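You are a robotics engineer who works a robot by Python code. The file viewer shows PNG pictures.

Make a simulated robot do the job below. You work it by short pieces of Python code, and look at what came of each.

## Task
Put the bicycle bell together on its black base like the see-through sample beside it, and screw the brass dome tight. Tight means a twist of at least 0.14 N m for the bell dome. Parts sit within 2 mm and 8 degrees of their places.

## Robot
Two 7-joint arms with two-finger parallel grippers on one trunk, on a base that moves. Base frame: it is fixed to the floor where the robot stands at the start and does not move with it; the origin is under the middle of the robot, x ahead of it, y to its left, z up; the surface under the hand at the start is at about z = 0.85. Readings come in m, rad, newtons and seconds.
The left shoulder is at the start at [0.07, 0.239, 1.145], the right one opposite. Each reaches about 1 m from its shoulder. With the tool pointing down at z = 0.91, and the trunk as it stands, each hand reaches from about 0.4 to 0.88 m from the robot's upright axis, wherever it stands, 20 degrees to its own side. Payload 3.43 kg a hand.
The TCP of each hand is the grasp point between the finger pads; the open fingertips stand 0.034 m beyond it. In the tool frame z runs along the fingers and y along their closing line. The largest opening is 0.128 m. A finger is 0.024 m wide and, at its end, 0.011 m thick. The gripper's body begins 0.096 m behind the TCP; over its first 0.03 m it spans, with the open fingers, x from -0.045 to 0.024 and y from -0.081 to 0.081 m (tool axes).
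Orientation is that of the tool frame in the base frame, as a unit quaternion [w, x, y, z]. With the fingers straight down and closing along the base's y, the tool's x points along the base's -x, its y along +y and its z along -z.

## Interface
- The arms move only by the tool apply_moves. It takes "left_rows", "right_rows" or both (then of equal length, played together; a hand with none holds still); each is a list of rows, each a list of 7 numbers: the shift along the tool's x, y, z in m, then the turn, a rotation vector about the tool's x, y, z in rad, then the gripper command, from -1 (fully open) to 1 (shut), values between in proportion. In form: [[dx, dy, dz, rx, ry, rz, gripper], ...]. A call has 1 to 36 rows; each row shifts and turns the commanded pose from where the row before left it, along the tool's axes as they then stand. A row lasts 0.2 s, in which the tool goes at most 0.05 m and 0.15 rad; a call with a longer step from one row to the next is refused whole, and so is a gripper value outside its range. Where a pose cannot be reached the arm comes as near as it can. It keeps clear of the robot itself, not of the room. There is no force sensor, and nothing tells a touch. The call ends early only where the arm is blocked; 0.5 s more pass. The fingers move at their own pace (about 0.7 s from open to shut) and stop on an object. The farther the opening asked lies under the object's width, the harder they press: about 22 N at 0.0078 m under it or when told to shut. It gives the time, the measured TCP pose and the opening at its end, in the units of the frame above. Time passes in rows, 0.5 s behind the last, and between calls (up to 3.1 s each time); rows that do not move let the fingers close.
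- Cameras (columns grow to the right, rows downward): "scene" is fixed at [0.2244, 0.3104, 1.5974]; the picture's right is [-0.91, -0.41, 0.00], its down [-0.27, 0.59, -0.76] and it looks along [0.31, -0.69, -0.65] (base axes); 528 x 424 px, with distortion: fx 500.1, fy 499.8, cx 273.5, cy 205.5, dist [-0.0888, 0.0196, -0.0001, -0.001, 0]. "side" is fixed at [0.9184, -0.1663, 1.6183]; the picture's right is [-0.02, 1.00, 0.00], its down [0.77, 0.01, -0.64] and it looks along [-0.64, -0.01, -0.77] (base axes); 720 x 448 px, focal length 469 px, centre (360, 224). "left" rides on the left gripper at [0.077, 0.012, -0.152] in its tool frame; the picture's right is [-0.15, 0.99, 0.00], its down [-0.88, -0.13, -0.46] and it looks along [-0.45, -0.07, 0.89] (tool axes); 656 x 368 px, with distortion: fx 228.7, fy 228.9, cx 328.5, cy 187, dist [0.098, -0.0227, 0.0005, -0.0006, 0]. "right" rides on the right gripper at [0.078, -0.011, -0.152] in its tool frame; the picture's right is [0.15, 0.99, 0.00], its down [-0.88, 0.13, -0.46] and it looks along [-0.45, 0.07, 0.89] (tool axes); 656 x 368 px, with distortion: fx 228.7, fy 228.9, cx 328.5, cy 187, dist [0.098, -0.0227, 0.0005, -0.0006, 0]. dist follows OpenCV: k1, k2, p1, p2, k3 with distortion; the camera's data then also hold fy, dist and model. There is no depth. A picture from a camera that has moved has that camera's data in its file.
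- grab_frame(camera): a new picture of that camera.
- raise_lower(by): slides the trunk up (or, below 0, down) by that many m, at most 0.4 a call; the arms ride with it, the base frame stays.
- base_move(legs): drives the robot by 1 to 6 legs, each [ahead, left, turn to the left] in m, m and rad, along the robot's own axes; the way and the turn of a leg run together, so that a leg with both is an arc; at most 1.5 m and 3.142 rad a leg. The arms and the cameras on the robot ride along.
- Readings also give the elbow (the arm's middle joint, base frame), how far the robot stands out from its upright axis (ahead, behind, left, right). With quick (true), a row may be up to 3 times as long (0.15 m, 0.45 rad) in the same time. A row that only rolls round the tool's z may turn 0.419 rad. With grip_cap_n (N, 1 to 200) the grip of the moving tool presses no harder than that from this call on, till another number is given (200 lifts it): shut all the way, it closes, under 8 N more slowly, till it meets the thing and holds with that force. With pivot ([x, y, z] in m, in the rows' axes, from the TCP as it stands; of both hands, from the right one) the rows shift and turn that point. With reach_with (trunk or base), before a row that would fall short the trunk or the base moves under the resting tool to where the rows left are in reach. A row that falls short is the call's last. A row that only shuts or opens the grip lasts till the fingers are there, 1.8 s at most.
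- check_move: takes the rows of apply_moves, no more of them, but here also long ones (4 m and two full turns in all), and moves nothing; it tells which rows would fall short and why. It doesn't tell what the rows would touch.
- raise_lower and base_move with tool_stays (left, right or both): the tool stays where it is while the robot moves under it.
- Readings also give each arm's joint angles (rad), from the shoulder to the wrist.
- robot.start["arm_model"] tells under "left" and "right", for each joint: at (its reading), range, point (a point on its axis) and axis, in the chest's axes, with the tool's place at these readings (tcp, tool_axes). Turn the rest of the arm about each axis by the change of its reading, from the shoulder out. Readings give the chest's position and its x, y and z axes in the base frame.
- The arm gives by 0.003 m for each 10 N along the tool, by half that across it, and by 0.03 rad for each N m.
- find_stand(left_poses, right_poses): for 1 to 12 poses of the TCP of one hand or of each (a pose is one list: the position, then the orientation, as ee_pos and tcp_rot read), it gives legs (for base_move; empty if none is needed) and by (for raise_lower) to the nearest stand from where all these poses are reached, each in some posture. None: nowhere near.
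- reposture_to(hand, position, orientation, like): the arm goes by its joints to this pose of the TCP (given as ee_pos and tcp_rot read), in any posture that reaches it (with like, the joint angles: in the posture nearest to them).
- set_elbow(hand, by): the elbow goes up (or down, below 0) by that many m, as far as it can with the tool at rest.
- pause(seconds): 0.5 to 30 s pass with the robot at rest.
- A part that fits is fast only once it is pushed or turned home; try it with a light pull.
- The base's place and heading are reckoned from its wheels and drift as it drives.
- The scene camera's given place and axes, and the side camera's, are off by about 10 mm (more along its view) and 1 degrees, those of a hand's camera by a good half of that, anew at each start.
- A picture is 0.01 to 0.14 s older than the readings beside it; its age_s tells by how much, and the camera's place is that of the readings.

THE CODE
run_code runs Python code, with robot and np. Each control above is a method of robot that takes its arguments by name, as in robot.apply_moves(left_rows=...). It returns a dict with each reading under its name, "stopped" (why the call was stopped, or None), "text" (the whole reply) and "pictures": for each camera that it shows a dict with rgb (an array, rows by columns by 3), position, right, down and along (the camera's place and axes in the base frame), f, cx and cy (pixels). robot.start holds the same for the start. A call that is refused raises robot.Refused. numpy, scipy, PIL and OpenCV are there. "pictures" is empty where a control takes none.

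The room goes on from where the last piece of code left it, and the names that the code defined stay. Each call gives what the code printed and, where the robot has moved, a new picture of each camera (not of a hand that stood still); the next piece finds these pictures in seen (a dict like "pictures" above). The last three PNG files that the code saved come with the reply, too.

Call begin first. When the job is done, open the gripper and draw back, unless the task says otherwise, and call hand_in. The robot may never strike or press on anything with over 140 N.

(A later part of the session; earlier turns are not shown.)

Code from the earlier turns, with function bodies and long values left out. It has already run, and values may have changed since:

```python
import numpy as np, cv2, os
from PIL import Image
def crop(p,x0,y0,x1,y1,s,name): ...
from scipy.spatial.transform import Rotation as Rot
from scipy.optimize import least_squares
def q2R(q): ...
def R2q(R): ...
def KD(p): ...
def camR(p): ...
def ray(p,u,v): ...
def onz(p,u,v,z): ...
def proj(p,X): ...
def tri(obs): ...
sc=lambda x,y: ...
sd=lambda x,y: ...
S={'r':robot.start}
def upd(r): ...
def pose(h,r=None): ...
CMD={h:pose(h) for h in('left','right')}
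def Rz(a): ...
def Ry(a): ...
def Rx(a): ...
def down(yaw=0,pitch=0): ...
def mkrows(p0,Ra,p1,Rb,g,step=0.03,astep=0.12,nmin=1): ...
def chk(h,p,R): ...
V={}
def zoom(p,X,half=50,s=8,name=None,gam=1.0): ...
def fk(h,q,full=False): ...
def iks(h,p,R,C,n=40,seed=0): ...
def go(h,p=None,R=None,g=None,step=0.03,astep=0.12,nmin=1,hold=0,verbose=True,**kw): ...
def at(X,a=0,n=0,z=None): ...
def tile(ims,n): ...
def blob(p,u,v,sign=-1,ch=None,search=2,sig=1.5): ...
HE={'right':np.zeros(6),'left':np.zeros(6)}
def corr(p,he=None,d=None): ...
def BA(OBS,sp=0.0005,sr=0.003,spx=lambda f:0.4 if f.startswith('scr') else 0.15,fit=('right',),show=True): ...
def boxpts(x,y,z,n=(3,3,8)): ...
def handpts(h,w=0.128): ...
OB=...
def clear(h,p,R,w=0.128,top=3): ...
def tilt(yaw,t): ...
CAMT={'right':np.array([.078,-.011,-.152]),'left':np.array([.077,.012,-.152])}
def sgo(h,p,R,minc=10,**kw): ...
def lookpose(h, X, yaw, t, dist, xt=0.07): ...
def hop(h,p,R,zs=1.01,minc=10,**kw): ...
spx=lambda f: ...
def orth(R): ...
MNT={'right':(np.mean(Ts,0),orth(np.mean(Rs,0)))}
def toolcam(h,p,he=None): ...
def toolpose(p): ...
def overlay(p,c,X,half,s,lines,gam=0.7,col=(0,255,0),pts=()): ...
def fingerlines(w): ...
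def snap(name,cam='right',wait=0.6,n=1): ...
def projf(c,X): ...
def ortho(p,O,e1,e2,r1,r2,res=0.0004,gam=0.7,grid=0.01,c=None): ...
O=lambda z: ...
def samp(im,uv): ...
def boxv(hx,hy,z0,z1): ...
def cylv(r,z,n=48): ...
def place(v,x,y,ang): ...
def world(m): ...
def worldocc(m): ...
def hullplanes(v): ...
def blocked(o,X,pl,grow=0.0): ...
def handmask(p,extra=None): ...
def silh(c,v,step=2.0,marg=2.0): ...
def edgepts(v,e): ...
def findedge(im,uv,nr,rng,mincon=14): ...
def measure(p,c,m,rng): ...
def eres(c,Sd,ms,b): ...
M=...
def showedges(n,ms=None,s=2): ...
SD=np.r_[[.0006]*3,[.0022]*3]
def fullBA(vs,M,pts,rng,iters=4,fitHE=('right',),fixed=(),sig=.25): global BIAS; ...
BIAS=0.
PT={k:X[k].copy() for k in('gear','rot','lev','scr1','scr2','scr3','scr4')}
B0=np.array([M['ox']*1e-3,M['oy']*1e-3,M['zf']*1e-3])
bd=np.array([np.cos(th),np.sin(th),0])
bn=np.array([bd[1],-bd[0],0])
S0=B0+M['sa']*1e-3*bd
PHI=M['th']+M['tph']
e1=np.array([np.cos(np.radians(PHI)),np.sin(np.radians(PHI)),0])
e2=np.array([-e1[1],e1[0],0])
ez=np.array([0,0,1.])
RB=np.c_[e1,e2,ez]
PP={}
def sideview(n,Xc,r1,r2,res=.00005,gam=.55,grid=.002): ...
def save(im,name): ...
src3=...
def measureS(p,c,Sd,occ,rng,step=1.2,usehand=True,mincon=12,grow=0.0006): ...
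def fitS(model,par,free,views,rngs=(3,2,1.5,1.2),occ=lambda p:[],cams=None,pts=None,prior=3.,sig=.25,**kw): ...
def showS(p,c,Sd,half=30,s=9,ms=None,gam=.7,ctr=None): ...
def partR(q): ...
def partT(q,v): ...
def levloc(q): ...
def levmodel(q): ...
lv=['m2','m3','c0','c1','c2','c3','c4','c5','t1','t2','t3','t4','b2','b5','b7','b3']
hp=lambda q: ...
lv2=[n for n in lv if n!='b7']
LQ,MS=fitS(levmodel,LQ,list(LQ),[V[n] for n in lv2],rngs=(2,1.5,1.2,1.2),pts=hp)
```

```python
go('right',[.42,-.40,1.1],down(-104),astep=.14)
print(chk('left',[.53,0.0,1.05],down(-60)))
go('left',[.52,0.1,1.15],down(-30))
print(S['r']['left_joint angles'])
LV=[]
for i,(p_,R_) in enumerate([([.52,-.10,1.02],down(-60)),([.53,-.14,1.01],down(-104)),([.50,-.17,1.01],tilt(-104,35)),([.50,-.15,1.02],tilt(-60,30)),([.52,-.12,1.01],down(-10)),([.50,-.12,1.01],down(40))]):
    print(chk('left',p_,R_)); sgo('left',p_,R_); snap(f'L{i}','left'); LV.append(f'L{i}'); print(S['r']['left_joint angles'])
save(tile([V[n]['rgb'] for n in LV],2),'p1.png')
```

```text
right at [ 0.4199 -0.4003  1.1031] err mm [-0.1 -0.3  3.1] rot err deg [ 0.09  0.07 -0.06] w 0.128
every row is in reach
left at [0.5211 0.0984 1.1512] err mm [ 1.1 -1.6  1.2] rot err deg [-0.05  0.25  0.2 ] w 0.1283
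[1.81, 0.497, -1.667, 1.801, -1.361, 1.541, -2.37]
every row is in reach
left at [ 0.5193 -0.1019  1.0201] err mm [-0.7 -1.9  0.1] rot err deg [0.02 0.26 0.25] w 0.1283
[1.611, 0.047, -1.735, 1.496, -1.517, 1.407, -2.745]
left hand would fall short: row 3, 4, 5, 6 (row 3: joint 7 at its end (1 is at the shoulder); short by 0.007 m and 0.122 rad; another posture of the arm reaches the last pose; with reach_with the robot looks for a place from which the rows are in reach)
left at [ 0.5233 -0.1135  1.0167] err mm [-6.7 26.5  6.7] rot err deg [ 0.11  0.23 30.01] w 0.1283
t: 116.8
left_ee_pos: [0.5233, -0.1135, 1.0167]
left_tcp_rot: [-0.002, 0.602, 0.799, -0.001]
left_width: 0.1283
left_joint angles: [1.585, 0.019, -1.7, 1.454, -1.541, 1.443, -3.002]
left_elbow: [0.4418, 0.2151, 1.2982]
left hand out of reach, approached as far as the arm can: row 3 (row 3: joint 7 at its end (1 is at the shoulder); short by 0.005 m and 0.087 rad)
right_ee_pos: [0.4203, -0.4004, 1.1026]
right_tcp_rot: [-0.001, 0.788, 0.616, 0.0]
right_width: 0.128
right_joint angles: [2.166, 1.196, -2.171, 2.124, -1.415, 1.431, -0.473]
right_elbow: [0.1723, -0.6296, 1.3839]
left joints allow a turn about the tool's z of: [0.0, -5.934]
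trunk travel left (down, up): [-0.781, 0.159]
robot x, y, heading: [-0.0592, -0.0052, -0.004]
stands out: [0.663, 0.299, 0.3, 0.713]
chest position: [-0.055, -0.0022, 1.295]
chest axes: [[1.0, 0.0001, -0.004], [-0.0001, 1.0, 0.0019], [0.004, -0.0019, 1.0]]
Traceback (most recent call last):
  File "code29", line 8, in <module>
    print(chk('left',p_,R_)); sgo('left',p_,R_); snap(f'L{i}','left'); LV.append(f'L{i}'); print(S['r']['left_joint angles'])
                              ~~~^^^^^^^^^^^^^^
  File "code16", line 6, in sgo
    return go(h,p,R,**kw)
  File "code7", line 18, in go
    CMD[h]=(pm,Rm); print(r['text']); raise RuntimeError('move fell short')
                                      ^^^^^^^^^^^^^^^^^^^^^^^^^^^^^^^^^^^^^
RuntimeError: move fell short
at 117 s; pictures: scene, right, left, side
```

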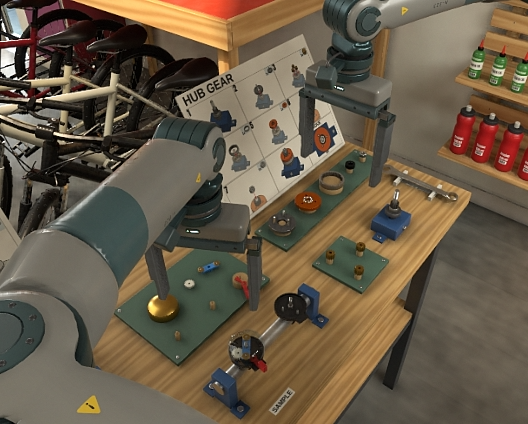

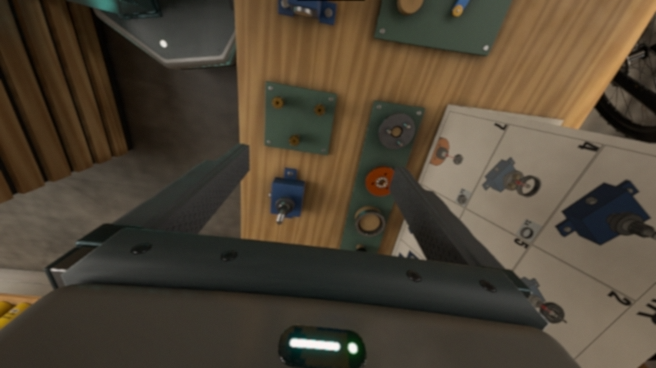

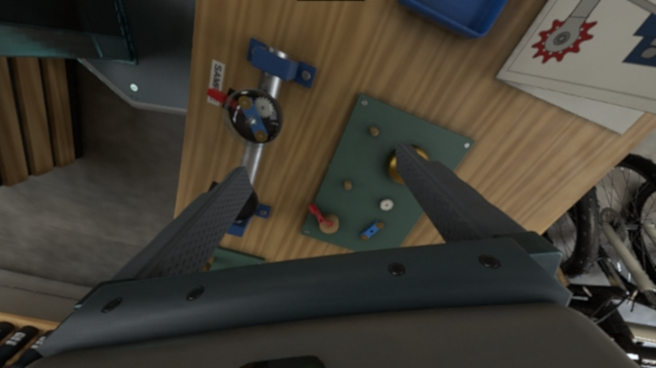

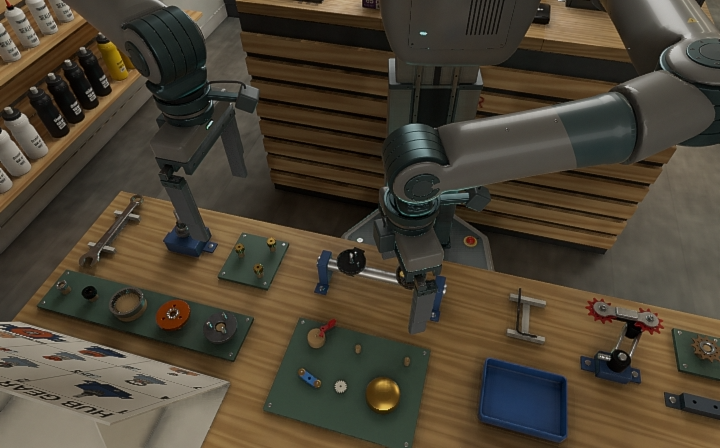

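```python
def sgo(h,p,R,minc=10,**kw):
    p=np.array(p,float); p0,Ra=CMD[h]; rv=Rot.from_matrix(Ra.T@R).as_rotvec()
    worst=min(clear(h,p0+(p-p0)*t,Ra@Rot.from_rotvec(rv*t).as_matrix(),S['r'][h+'_width'])[0] for t in np.linspace(0.1,1,15))
    if worst[0]<minc: raise RuntimeError(f'too near {worst}')
    t=chk(h,p,R)
    if 'every row is in reach' not in t: raise RuntimeError(t)
    return go(h,p,R,**kw)
snap('L1','left'); LV=['L0','L1']
for i,(p_,R_) in enumerate([([.50,-.15,1.02],tilt(-50,30)),([.52,-.12,1.01],down(-10)),([.50,-.12,1.01],down(50)),([.52,-.08,1.01],down(100)),([.52,-.10,1.0],tilt(100,-35)),([.50,-.09,1.0],tilt(90,-60))]):
    try: sgo('left',p_,R_); snap(f'L{i+2}','left'); LV.append(f'L{i+2}'); print(S['r']['left_joint angles'])
    except RuntimeError as e: print(i,e)
save(tile([V[n]['rgb'] for n in LV],2),'p1.png')
```

```text
left at [ 0.4987 -0.1507  1.0211] err mm [-1.3 -0.7  1.1] rot err deg [-0.01 -0.18 -0.07] w 0.1283
[1.478, 0.166, -1.669, 1.88, -2.122, 1.162, -2.187]
left at [ 0.5177 -0.1208  1.0106] err mm [-2.3 -0.8  0.6] rot err deg [-0.12 -0.1   0.13] w 0.1283
[1.496, 0.012, -1.606, 1.452, -1.648, 1.522, -1.873]
left at [ 0.4984 -0.1216  1.0103] err mm [-1.6 -1.6  0.3] rot err deg [ 0.25 -0.26  0.31] w 0.1283
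[1.477, 0.017, -1.585, 1.515, -1.67, 1.552, -0.768]
left at [ 0.5186 -0.0804  1.0104] err mm [-1.4 -0.4  0.4] rot err deg [ 0.03 -0.32  0.07] w 0.1283
[1.433, 0.103, -1.534, 1.546, -1.717, 1.588, 0.042]
left at [ 0.5191 -0.1003  1.0008] err mm [-0.9 -0.3  0.8] rot err deg [-0.01 -0.06  0.05] w 0.1283
[1.197, 0.354, -1.37, 1.794, -1.897, 1.094, -0.012]
left at [ 0.5008 -0.0904  1.0019] err mm [ 0.8 -0.4  1.9] rot err deg [ 0.13  0.06 -0.22] w 0.1283
[0.965, 0.49, -1.229, 1.794, -1.578, 0.759, -0.592]
p1.png (1472, 1312, 3)
at 132 s; pictures: scene, left, side, p1.png
```

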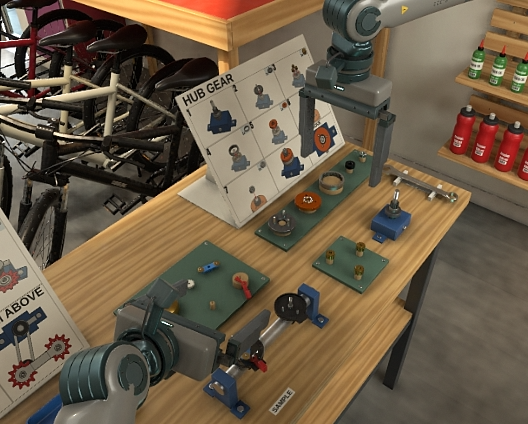

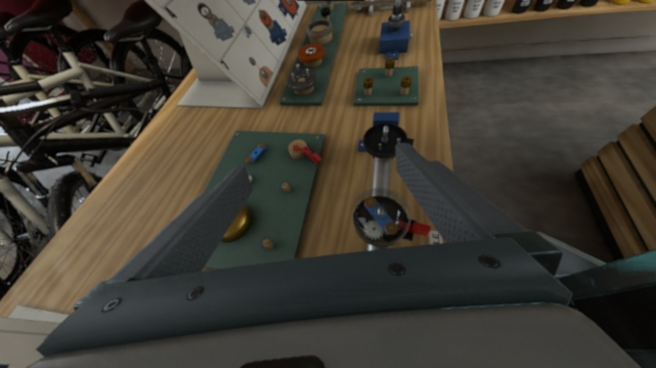

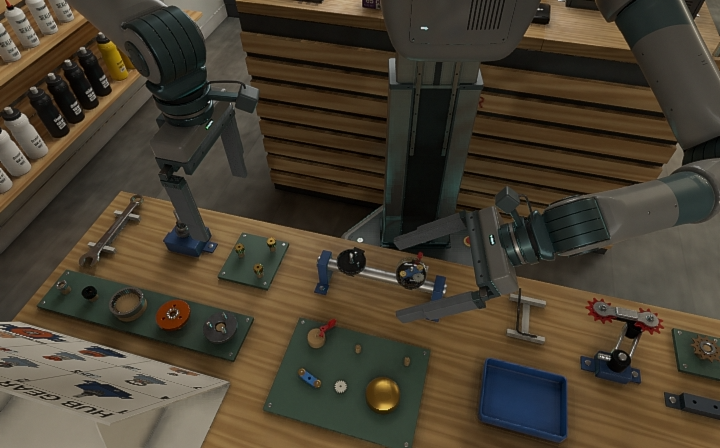

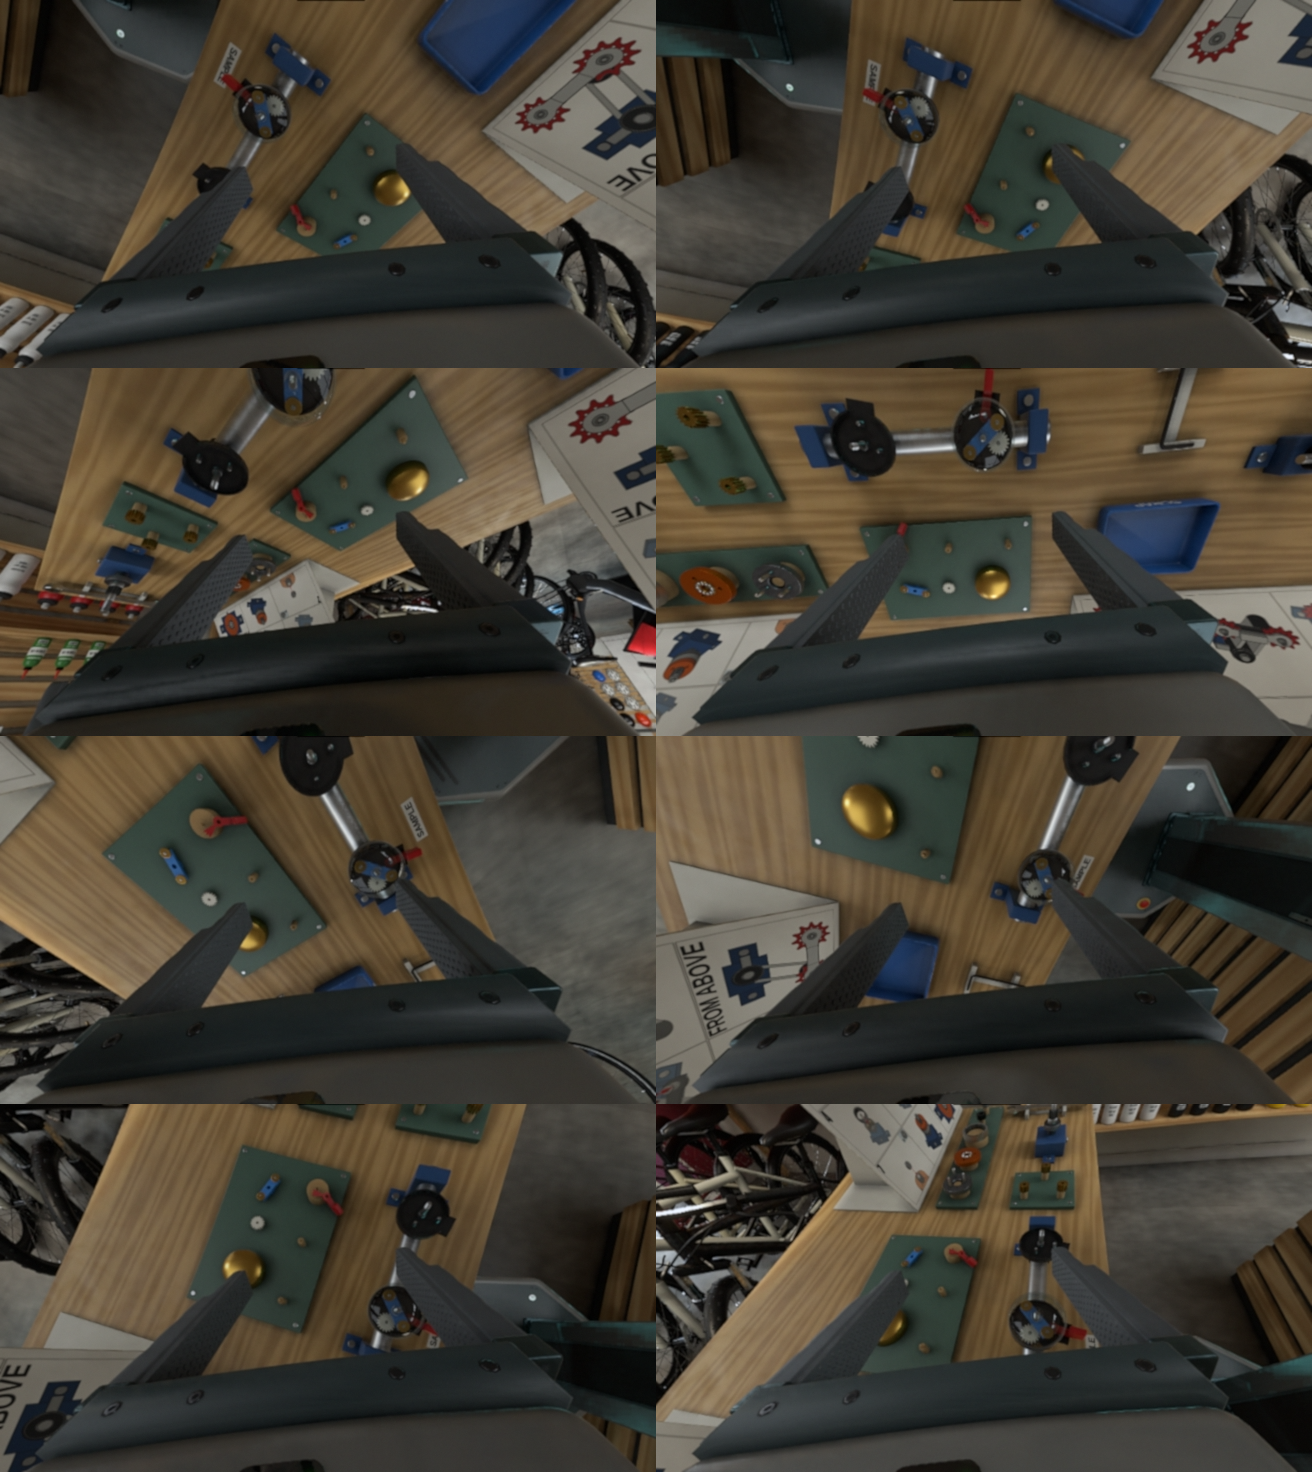

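```python
Ts=[p['tcp'][1].T@(p['position']-p['tcp'][0]) for p in V.values() if p['cam']=='left']
Rs=[p['tcp'][1].T@camR(p) for p in V.values() if p['cam']=='left']
MNT['left']=(np.mean(Ts,0),orth(np.mean(Rs,0))); print(MNT['left'])
b0=BIAS
for rng in(8,6,4,3,2,1.5):
    sdm,sdh,rr=fullBA(LV,M,{},rng,3,fitHE=('left',),fixed=list(M))
print(HE['left'][:3]*1e3,np.degrees(HE['left'][3:]),sdh[:3]*1e3,np.degrees(sdh[3:]))
BI={'right':b0,'left':BIAS}; BIAS=b0
for n in LV: print(n,np.round(V[n]['d'][:3]*1e3,2),np.round(np.degrees(V[n]['d'][3:]),2),len(rr[n]),round(np.median(np.abs(rr[n]))*.25,2))
def track(p,rngs=(3,2,1.5),show=True):
    d=np.zeros(6); sd=p.get('sd',SD); b=BI.get(p['cam'],.5)
    Sd=world(M)
    for rng in rngs:
        ms=measure(p,corr(p,d=d),M,rng)
        s=least_squares(lambda x:np.r_[eres(corr(p,d=x*sd),Sd,ms,b)/.25,x],d/sd,loss='cauchy',f_scale=1.5,max_nfev=12); d=s.x*sd
    p['d']=d; cov=np.linalg.inv(s.jac.T@s.jac); p['sdd']=np.sqrt(np.diag(cov))*sd
    if show: print('track n',len(s.fun)-6,'med %.2f'%(np.median(np.abs(s.fun))*.25),'d',np.round(d[:3]*1e3,2),np.round(np.degrees(d[3:]),2),'sd',np.round(p['sdd'][:3]*1e3,2))
    return p
for n in ['b1','b2','b3','b6','b7','b8','b9','b10','b11','b12']+LV:
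    p=V[n]; tp,tR=toolpose(p)
    print(n,'true-reading',np.round((tp-p['tcp'][0])*1e3,2), 'true-cmd',np.round((tp-p['cmd'][0])*1e3,2) if p.get('cmd') else '',np.round(np.degrees(Rot.from_matrix(tR@p['cmd'][1].T).as_rotvec()),2) if p.get('cmd') else '')
save(tile([showedges(n,s=1.5) for n in('L2','L3','L6','L7')],2),'p1.png')
```

```text
(array([ 0.0773,  0.0112, -0.1526]), array([[-0.1463, -0.8805, -0.4508],
       [ 0.9892, -0.1305, -0.066 ],
       [-0.0007, -0.4556,  0.8902]]))
rng 8 median |r| px 0.5488735707648525 bias 1.1271954839558878
rng 6 median |r| px 0.09890149719598489 bias 0.8065045346098767
rng 4 median |r| px 0.07633207248669477 bias 0.7185535871794523
rng 3 median |r| px 0.0738558762902729 bias 0.7122984781440682
rng 2 median |r| px 0.07196249654456077 bias 0.6999381811366712
rng 1.5 median |r| px 0.07045123278704474 bias 0.6981292776531789
[ 7.2804  0.929  -0.4076] [-0.2503 -0.0189  0.1768] [0.2749 0.2959 0.2241] [0.0518 0.0477 0.0476]
L0 [-0.9   0.95 -0.56] [ 0.05 -0.1   0.01] 114 0.06
L1 [-0.86  1.95  0.5 ] [0.12 0.08 0.08] 106 0.09
L2 [-0.77  2.1  -0.55] [-0.03 -0.   -0.02] 156 0.06
L3 [ 0.09  0.85 -0.93] [ 0.06  0.14 -0.01] 138 0.09
L4 [-0.27  0.59 -0.25] [ 0.05 -0.03  0.01] 190 0.06
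L5 [ 0.6   2.22 -1.02] [ 0.06 -0.03 -0.01] 151 0.07
L6 [ 0.17  2.44 -1.44] [ 0.06 -0.13  0.01] 168 0.07
L7 [-0.03  1.54  0.39] [ 0.11  0.03 -0.05] 93 0.07
b1 true-reading [ 0.03  0.17 -0.2 ] true-cmd  
b2 true-reading [-0.12  0.44 -0.51] true-cmd  
b3 true-reading [ 0.19 -0.41 -0.7 ] true-cmd  
b6 true-reading [ 0.62  0.44 -0.15] true-cmd [0.32 0.64 0.85] [-0.04 -0.1   0.07]
b7 true-reading [0.45 1.05 0.38] true-cmd [0.37 0.23 1.28] [-0.11  0.25  0.08]
b8 true-reading [-0.15  1.23  0.32] true-cmd [0.21 0.08 1.32] [0.05 0.05 0.1 ]
b9 true-reading [ 0.68  1.65 -0.43] true-cmd [0.14 0.46 1.57] [-0.11  0.02 -0.18]
b10 true-reading [-0.77  0.34 -1.17] true-cmd [ 0.93 -1.18  0.33] [ 0.14  0.32 -0.29]
b11 true-reading [-0.08  0.59  0.8 ] true-cmd [0.78 0.4  0.6 ] [ 0.15  0.18 -0.08]
b12 true-reading [ 1.25  0.39 -0.66] true-cmd [0.67 0.31 0.94] [ 0.04  0.36 -0.26]
L0 true-reading [-0.32  0.71  1.17] true-cmd [-0.92 -1.29  1.27] [-0.05  0.19  0.14]
L1 true-reading [-0.46  0.18  0.54] true-cmd [-0.56  0.18  0.44] [0.19 0.01 0.1 ]
L2 true-reading [ 0.33  0.27 -0.81] true-cmd [-0.97 -0.33  0.09] [ 0.09 -0.24  0.02]
L3 true-reading [ 1.69  0.59 -0.08] true-cmd [-0.51 -0.11  0.32] [-0.04 -0.07  0.08]
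L4 true-reading [ 0.31 -0.01 -0.31] true-cmd [-0.39 -0.61  0.19] [ 0.22 -0.07  0.21]
L5 true-reading [ 1.   -0.02  0.21] true-cmd [-0.5  -0.32  0.61] [ 0.21 -0.29  0.05]
L6 true-reading [ 0.78 -0.35  0.69] true-cmd [-0.22 -0.55  1.49] [-0.03 -0.16  0.15]
L7 true-reading [-1.04 -0.56 -1.18] true-cmd [-0.54 -0.76  0.62] [ 0.09 -0.18 -0.1 ]
p1.png (1104, 1968, 3)
at 132 s; pictures: p1.png
```

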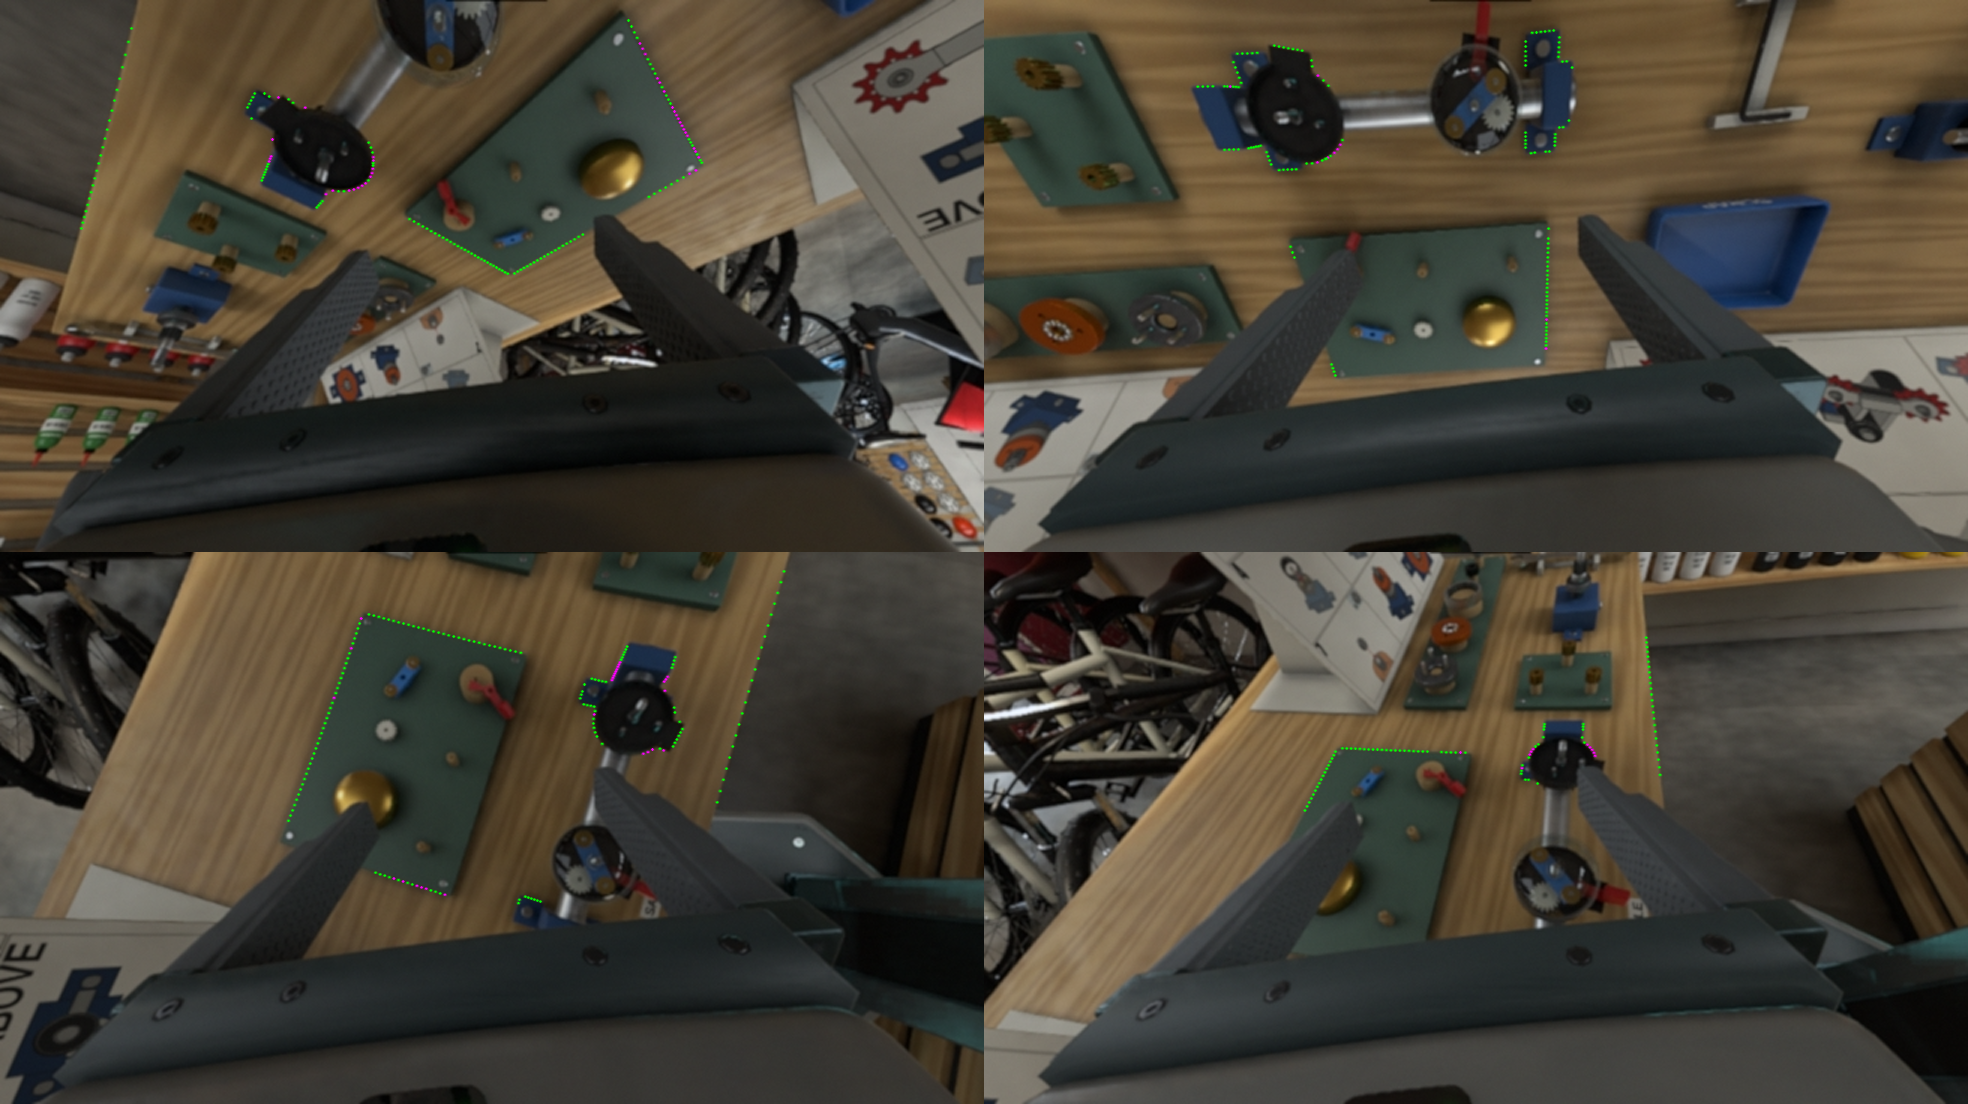

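```python
MNT['right']=(np.array([.0776,-.0115,-.1522]),MNT['right'][1]); MNT['left']=(np.array([.0774,.0115,-.1522]),MNT['left'][1])
OB['table']=((B0+.25*bn)[:2],1,.35,.851); OB['mat']=((B0+.05*bd+.185*bn)[:2],.12,.085,.861)
OB['bar']=((B0+.055*bd)[:2],.118,.018,.915); OB['base']=(B0[:2],.03,.035,.946); OB['sample']=(S0[:2],.03,.03,.952); OB['slev']=((S0+e1*.038)[:2],.008,.012,.934)
def unit(a): return np.array([np.cos(np.radians(a)),np.sin(np.radians(a)),0])
def obspose(X,az,el,dist,off=5):
    v=unit(az)*np.cos(np.radians(el))+ez*np.sin(np.radians(el)); c=X+dist*v
    z=-v; x=np.cross(ez,z); x/=np.linalg.norm(x); R=np.c_[x,np.cross(z,x),z]@Ry(-off)
    return c-R@CAMT['left'],R
def handdist(pl,Rl,wl,pr,Rr,wr):
    from scipy.spatial import cKDTree
    return round(cKDTree(handpts('left',wl)@Rl.T+pl).query(handpts('right',wr)@Rr.T+pr)[0].min()*1e3)
PL_=B0+.017*e1; PG_=B0+RB@np.array([-.0024,-.0146,0])
for az,el,dist in [(100,15,.17),(105,12,.15),(110,10,.15),(100,12,.19)]:
    pl,Rl=obspose(B0+[0,0,.01],az,el,dist,0)
    print(az,el,dist,pl,clear('left',pl,Rl,0.0),handdist(pl,Rl,0,PL_+.0214*e1+[0,0,.04],down(PHI-360),.007),handdist(pl,Rl,0,PG_+[0,0,.04],down(-125),.02),handdist(pl,Rl,0,B0+[0,0,.045],down(-64),.02))
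    o=iks('left',pl,Rl,np.array(S['r']['chest position']),8); print([(round(a[0],2),np.round(a[1],2),a[2]) for a in o[:2]])
```

```text
100 15 0.17 [ 0.3439 -0.1909  0.9229] [(13.6, 'sample'), (14.6, 'table'), (20.8, 'base')] 15 28 41
[(np.float64(0.54), array([ 0.63,  0.38, -1.45,  1.97,  0.41, -0.36, -1.29]), array([0.2584, 0.3686, 0.9799])), (np.float64(0.54), array([ 0.66,  0.38, -1.48,  1.97,  0.36, -0.35, -1.22]), array([0.2647, 0.3694, 0.985 ]))]
105 12 0.15 [ 0.3488 -0.2172  0.9177] [(3.5, 'table'), (4.4, 'slev'), (5.8, 'sample')] 15 36 39
[(np.float64(0.59), array([ 0.52,  0.3 , -1.37,  1.92,  0.24, -0.37, -1.23]), array([0.2243, 0.3371, 0.9467])), (np.float64(0.59), array([ 0.53,  0.31, -1.39,  1.92,  0.21, -0.37, -1.19]), array([0.2288, 0.3381, 0.9496]))]
110 10 0.15 [ 0.3509 -0.224   0.9177] [(-0.4, 'table'), (5.6, 'slev'), (16.7, 'bar')] 17 38 40
[(np.float64(0.6), array([ 0.43,  0.27, -1.32,  1.91,  0.05, -0.39, -1.13]), array([0.1949, 0.3223, 0.9273])), (np.float64(0.6), array([ 0.43,  0.27, -1.32,  1.91,  0.04, -0.39, -1.12]), array([0.196 , 0.3226, 0.9279]))]
100 12 0.19 [ 0.3406 -0.1721  0.926 ] [(11.8, 'table'), (25.9, 'base'), (31.8, 'sample')] 15 38 41
[(np.float64(0.52), array([ 0.07,  0.14, -0.72,  1.99,  1.03, -0.84, -2.38]), array([0.0649, 0.2795, 0.8825])), (np.float64(0.52), array([ 0.63,  0.43, -1.46,  1.99,  0.35, -0.27, -1.24]), array([0.2513, 0.3897, 0.9835]))]
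at 132 s; pictures: none, as the robot has not moved
```

```python
res=[]
for az in(100,106,112,118):
  for el in(16,20,25):
    for dist in(.16,.18,.20):
        pl,Rl=obspose(B0+[0,0,.01],az,el,dist,3)
        cs=[clear('left',pl,Rl,0.0)[0][0],handdist(pl,Rl,0,PL_+.0214*e1+[0,0,.04],down(PHI-360),.007),handdist(pl,Rl,0,PG_+[0,0,.04],down(-125),.02),handdist(pl,Rl,0,B0+[0,0,.045],down(-64),.02)]
        res.append((min(cs),az,el,dist,cs))
for a in sorted(res,reverse=True)[:14]: print(a)
```

```text
(31, 118, 20, 0.2, [32.4, 31, 36, 50])
(31, 118, 16, 0.2, [32.6, 31, 46, 53])
(29, 112, 16, 0.2, [35.2, 29, 43, 52])
(28.3, 118, 16, 0.18, [28.3, 29, 33, 52])
(27, 112, 16, 0.18, [28.7, 27, 34, 51])
(26, 112, 20, 0.2, [35.0, 26, 35, 52])
(26, 106, 16, 0.2, [34.7, 26, 41, 52])
(25, 100, 16, 0.2, [27.7, 25, 36, 52])
(24.4, 106, 16, 0.18, [24.4, 25, 30, 50])
(24.2, 118, 16, 0.16, [24.2, 27, 30, 49])
(23, 106, 20, 0.2, [37.8, 23, 32, 52])
(21, 118, 20, 0.16, [24.4, 21, 23, 47])
(20.5, 100, 16, 0.18, [20.5, 23, 30, 50])
(20, 118, 25, 0.2, [32.1, 20, 26, 35])
at 132 s; pictures: none, as the robot has not moved
```

```python
OBSP=obspose(B0+[0,0,.01],108,16,.19,3); print(OBSP[0])
go('left',CMD['left'][0]+[0,0,.06],g=0.97,hold=2)
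sgo('left',[.36,-.12,1.08],OBSP[1],minc=20); print(S['r']['left_joint angles'],S['r']['left_elbow'])
sgo('left',OBSP[0]+[-.02,0,.06],OBSP[1],minc=20)
sgo('left',*OBSP,minc=20,step=.02); print(S['r']['text'])
p=track(snap('L8','left')); save(np.rot90(zoom(corr(p),B0+[0,0,.01],60,8,gam=.6),1),'p1.png')
```

```text
[ 0.329  -0.1822  0.9299]
left at [ 0.4999 -0.0909  1.0602] err mm [-0.1 -0.9  0.2] rot err deg [ 0.31 -0.1   0.15] w 0.0
left at [ 0.3595 -0.1202  1.0795] err mm [-0.5 -0.2 -0.5] rot err deg [-0.18 -0.19  0.07] w 0.0
[0.468, 0.342, -0.874, 2.379, -2.398, 0.981, 1.614] [0.217, 0.3607, 0.9475]
left at [ 0.3091 -0.1841  0.9893] err mm [ 0.09 -1.89 -0.63] rot err deg [-0.18 -0.26 -0.02] w 0.0
left at [ 0.3302 -0.1844  0.9302] err mm [ 1.19 -2.19  0.27] rot err deg [-0.18 -0.26 -0.02] w 0.0
t: 140.7
left_ee_pos: [0.3302, -0.1844, 0.9302]
left_tcp_rot: [0.599, 0.79, 0.108, 0.075]
left_width: 0.0
left_joint angles: [0.274, 0.295, -1.068, 2.084, -2.557, 0.642, 1.41]
left_elbow: [0.1399, 0.3339, 0.9051]
right_ee_pos: [0.4204, -0.4004, 1.1017]
right_tcp_rot: [-0.001, 0.788, 0.615, 0.0]
right_width: 0.128
right_joint angles: [2.161, 1.192, -2.19, 2.121, -1.426, 1.41, -0.476]
right_elbow: [0.1734, -0.6261, 1.3888]
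left joints allow a turn about the tool's z of: [4.887, -2.094]
trunk travel left (down, up): [-0.784, 0.156]
robot x, y, heading: [-0.0592, -0.0052, -0.004]
stands out: [0.561, 0.299, 0.412, 0.712]
chest position: [-0.0553, -0.0023, 1.3029]
chest axes: [[1.0, 0.0001, -0.0027], [-0.0001, 1.0, 0.0016], [0.0027, -0.0016, 1.0]]
track n 90 med 0.11 d [ 0.73 -2.11 -1.41] [1.23 0.05 0.47] sd [0.11 0.12 0.23]
p1.png (960, 960, 3)
at 141 s; pictures: scene, left, side, p1.png
```

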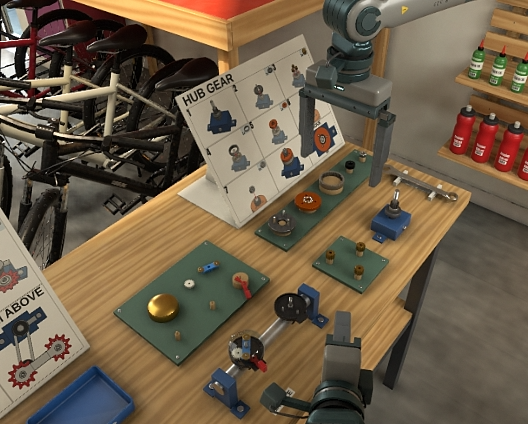

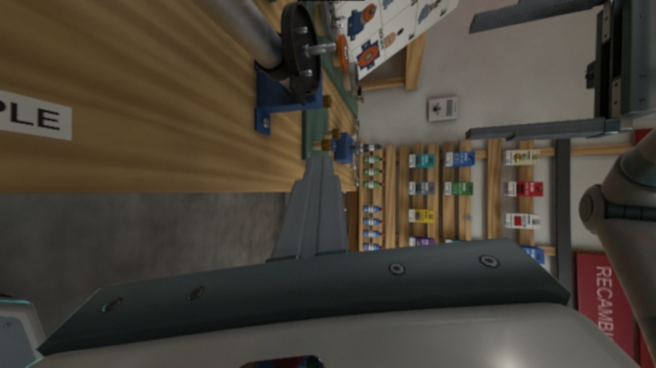

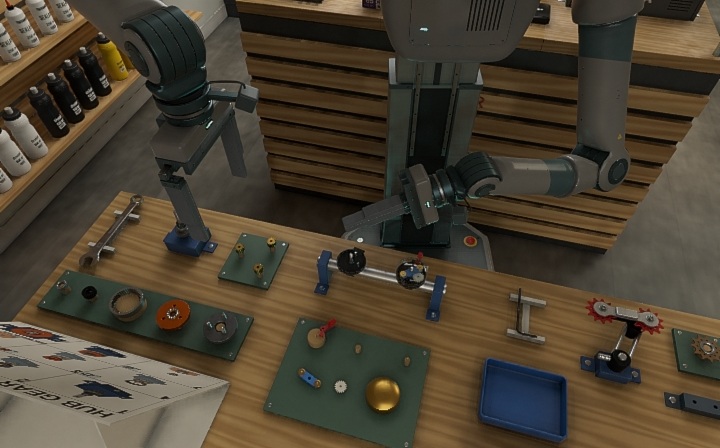

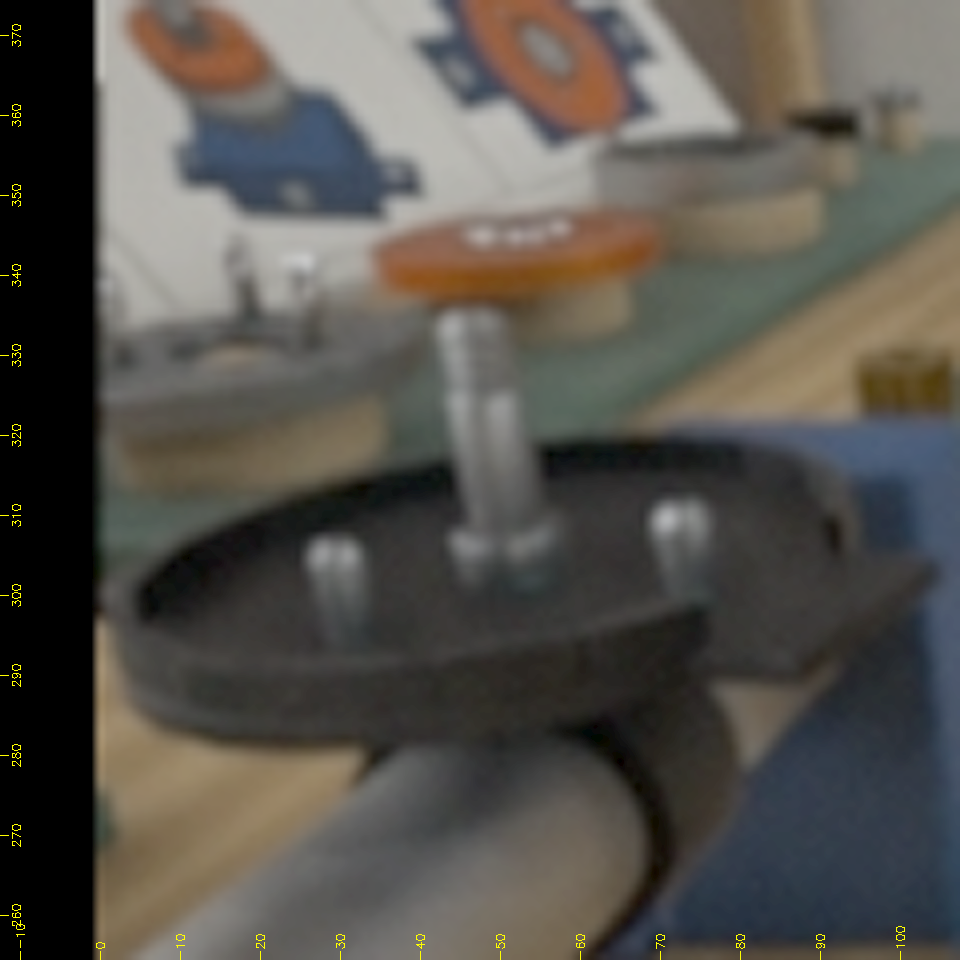

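```python
def circ(c,r,n=40,u=None,v=None):
    t=np.linspace(0,2*np.pi,n); u=e1 if u is None else u; v=e2 if v is None else v
    return c+r*(np.cos(t)[:,None]*u+np.sin(t)[:,None]*v)
def baselines():
    return [circ(B0+[0,0,.004],.027),circ(B0-[0,0,.003],.027),circ(PL_+[0,0,.008],.002),circ(PG_+[0,0,.008],.0015),circ(B0+[0,0,.024],.0025),[PL_,PL_+[0,0,.008]],[PG_,PG_+[0,0,.008]],[B0,B0+[0,0,.024]]]
p=V['L8']; im1=showedges('L8',s=2)
a=np.rot90(overlay(p,corr(p),B0+[0,0,.01],55,7,baselines(),.6)); b=np.rot90(overlay(p,corr(p,d=np.zeros(6)),B0+[0,0,.01],55,7,baselines(),.6))
save(im1,'p1.png'); save(np.hstack([a,b]),'p2.png')
print(p['cmd'][0],toolpose(p)[0],p['tcp'][0])
```

```text
p1.png (736, 1312, 3)
p2.png (770, 1540, 3)
[ 0.329  -0.1822  0.9299] [ 0.3297 -0.1873  0.9292] [ 0.3304 -0.1843  0.9304]
at 141 s; pictures: p1.png, p2.png
```

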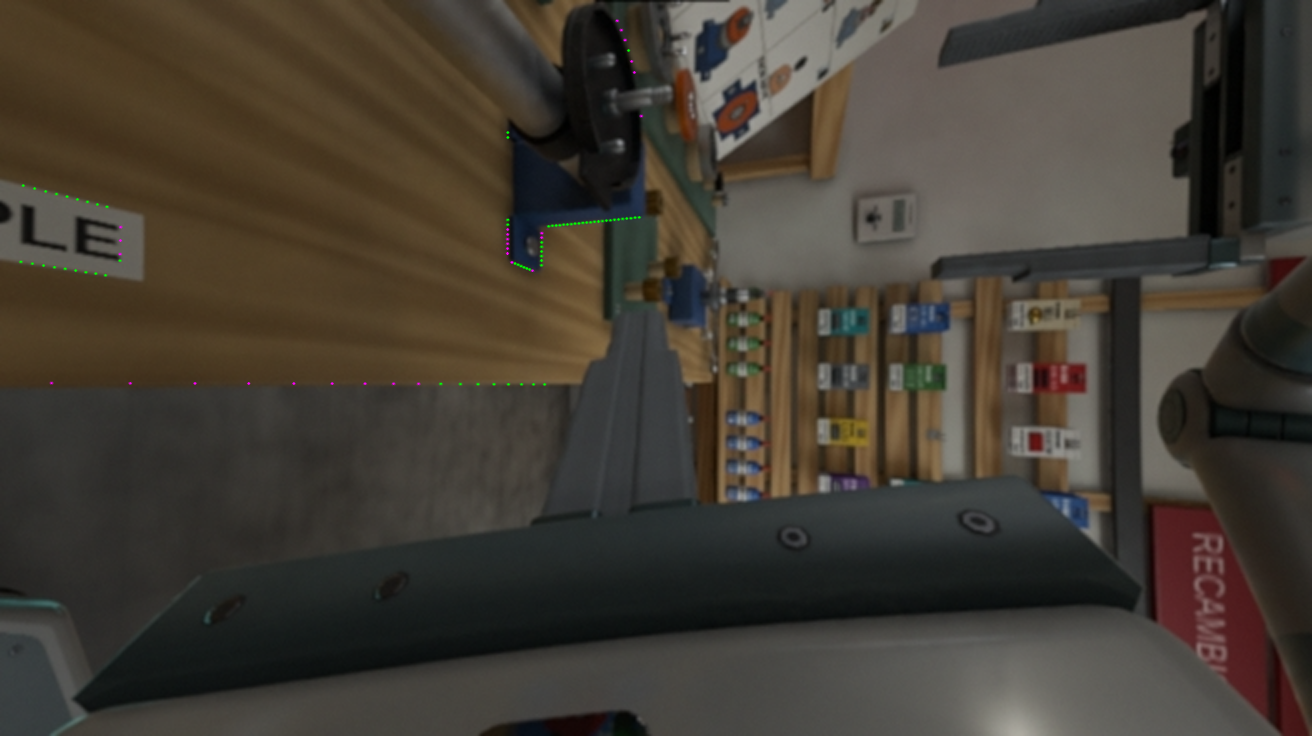

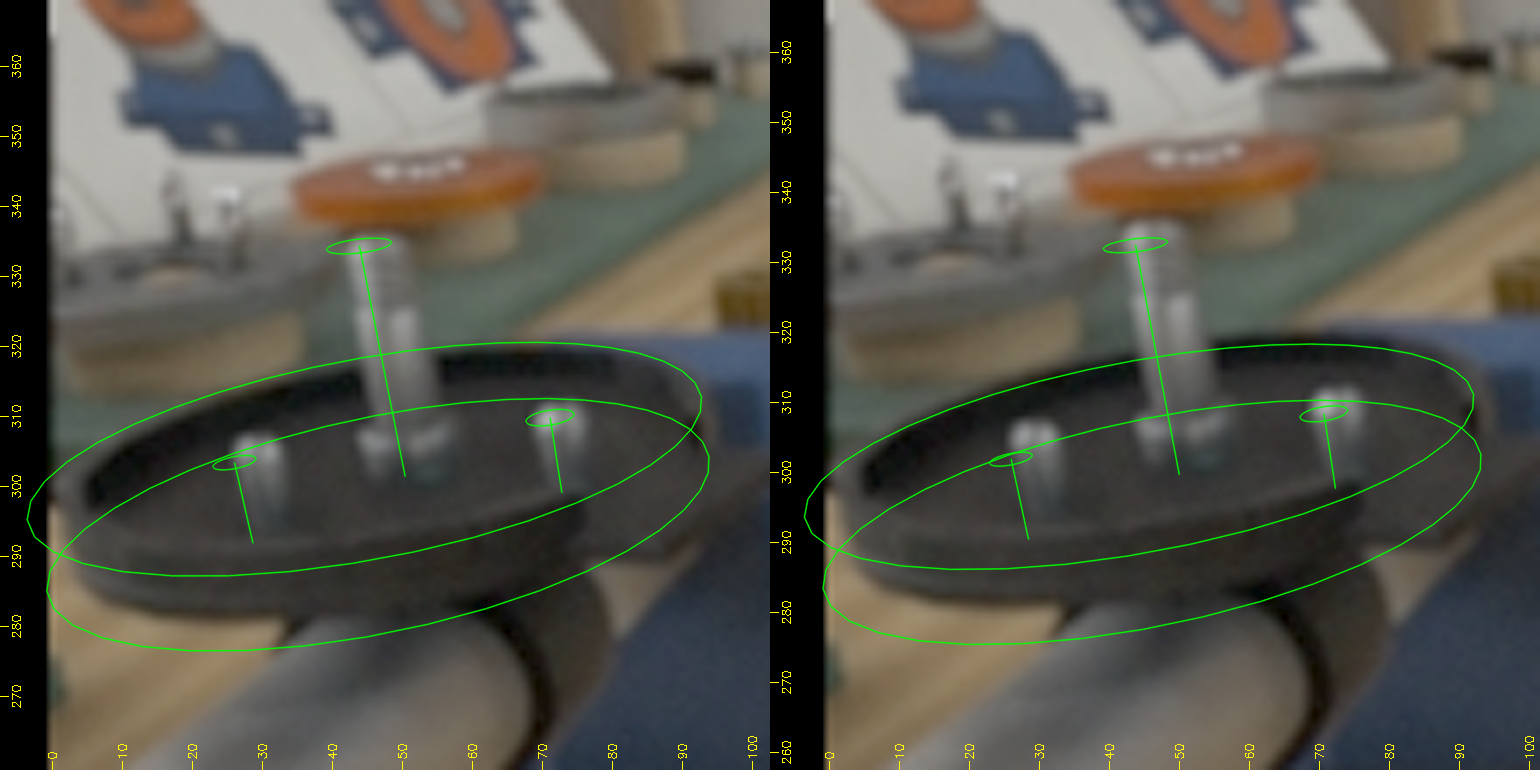

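```python
p=V['L8']; c0=corr(p,d=np.zeros(6)); Sd=world(M)
print(c0['position'],c0['along'],p['position'],p['age_s'])
print('label',projf(c0,Sd['label'][4:])); print('ft1',projf(c0,Sd['ft1'][4:])); print('br1',projf(c0,Sd['br1'][4:])); print('tab',projf(c0,Sd['tab'][4:]))
print(projf(c0,np.array([B0+[0,0,.024],PL_+[0,0,.008],PG_+[0,0,.008]])))
im=cv2.resize(p['rgb'],None,fx=3,fy=3,interpolation=cv2.INTER_CUBIC); im=(255*(im/255.)**.7).astype(np.uint8)
for k in('label','ft1','br1','tab','dish'):
    for q in projf(c0,Sd[k]): cv2.circle(im,tuple(np.round((q+.5)*3-.5).astype(int)),2,(0,255,0),-1)
for q in projf(c0,Sd['edge'][0]+np.linspace(0,.8,80)[:,None]*(Sd['edge'][1]-Sd['edge'][0])): cv2.circle(im,tuple(np.round((q+.5)*3-.5).astype(int)),2,(0,255,0),-1)
save(im[:700,:1300],'p1.png')
print(HE,M['zt'])
```

```text
[ 0.3656 -0.0281  0.9896] [-0.2241 -0.9265 -0.3023] [ 0.3669 -0.0265  0.9825] 0.071
label [[-228.8034   94.8053]
 [  60.3545  138.2919]
 [  60.5096  104.7132]
 [-226.3345   33.9224]]
ft1 [[253.8091 128.551 ]
 [267.7523 134.4628]
 [267.3724  57.5434]
 [253.0307  43.0245]]
br1 [[313.4115 100.136 ]
 [319.8097 106.7942]
 [320.0424  69.5409]
 [313.584   59.7191]]
tab [[302.1394 103.9122]
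 [303.9098  83.7338]
 [290.2869  61.7517]
 [288.0965  84.6709]]
[[332.4732  43.7234]
 [308.3932  70.644 ]
 [301.9094  25.9429]]
p1.png (700, 1300, 3)
{'right': array([ 0.0049,  0.004 , -0.0073,  0.0075,  0.0044, -0.0023]), 'left': array([ 0.0073,  0.0009, -0.0004, -0.0044, -0.0003,  0.0031])} 850.2546756415584
at 141 s; pictures: p1.png
```

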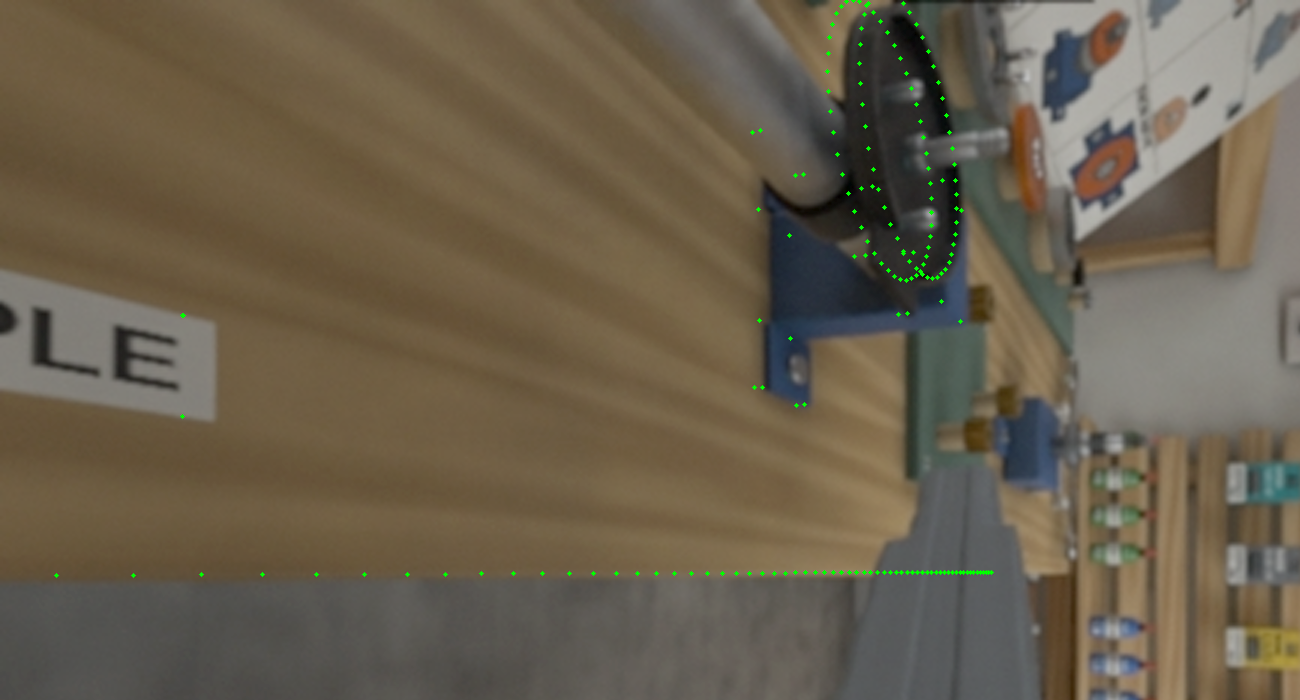

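```python
Xs=np.array([Sd['label'][5],Sd['label'][6],B0+[0,0,.024],PL_+[0,0,.008],PG_+[0,0,.008],Sd['tab'][4],Sd['ft1'][4]])
us=np.array([(71.5,139.8),(71.5,107.5),(334.8,46.5),(310.5,72.5),(305.8,29.5),(303,104.5),(256,129.5)])
s=least_squares(lambda x:np.r_[(projf(corr(p,d=x*SD*8),Xs)-us).ravel()/.5,x],np.zeros(6)); d=s.x*SD*8; print(d[:3]*1e3,np.degrees(d[3:]),s.fun[:14]*.5)
def track(p,rngs=(3,2,1.5),show=True,d0=None):
    d=np.zeros(6) if d0 is None else d0.copy(); sd=p.get('sd',SD); b=BI.get(p['cam'],.5); dm=d.copy() if p.get('rel') else np.zeros(6)
    Sd=world(M)
    for rng in rngs:
        ms=measure(p,corr(p,d=d),M,rng)
        s=least_squares(lambda x:np.r_[eres(corr(p,d=x*sd),Sd,ms,b)/.25,x-dm/sd],d/sd,loss='cauchy',f_scale=1.5,max_nfev=12); d=s.x*sd
    p['d']=d; cov=np.linalg.inv(s.jac.T@s.jac); p['sdd']=np.sqrt(np.diag(cov))*sd
    if show: print('track n',len(s.fun)-6,'med %.2f'%(np.median(np.abs(s.fun))*.25),'d',np.round(d[:3]*1e3,2),np.round(np.degrees(d[3:]),2),'sd',np.round(p['sdd'][:3]*1e3,2))
    return p
p['sd']=SD*8; track(p,(2,1.5),d0=d)
print(corr(p)['position']-c0['position'],toolpose(p)[0]-p['tcp'][0])
save(showedges('L8',s=2),'p1.png'); save(np.rot90(overlay(p,corr(p),B0+[0,0,.01],55,7,baselines(),.6)),'p2.png')
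```

```text
[ 0.7915  3.2286 -0.2714] [-0.1683  0.172  -0.1517] [-0.0147  0.0657  0.0237 -0.306  -0.3182 -0.0218  0.2652  0.3199 -1.1036 -0.3344  1.3925  0.843  -0.0878 -0.47  ]
track n 103 med 0.11 d [ 0.84  2.52 -0.96] [ 0.09 -0.06  0.05] sd [0.16 0.09 0.29]
[ 0.0006  0.0025 -0.0007] [-0.0006  0.0017 -0.0007]
p1.png (736, 1312, 3)
p2.png (770, 770, 3)
at 141 s; pictures: p1.png, p2.png
```

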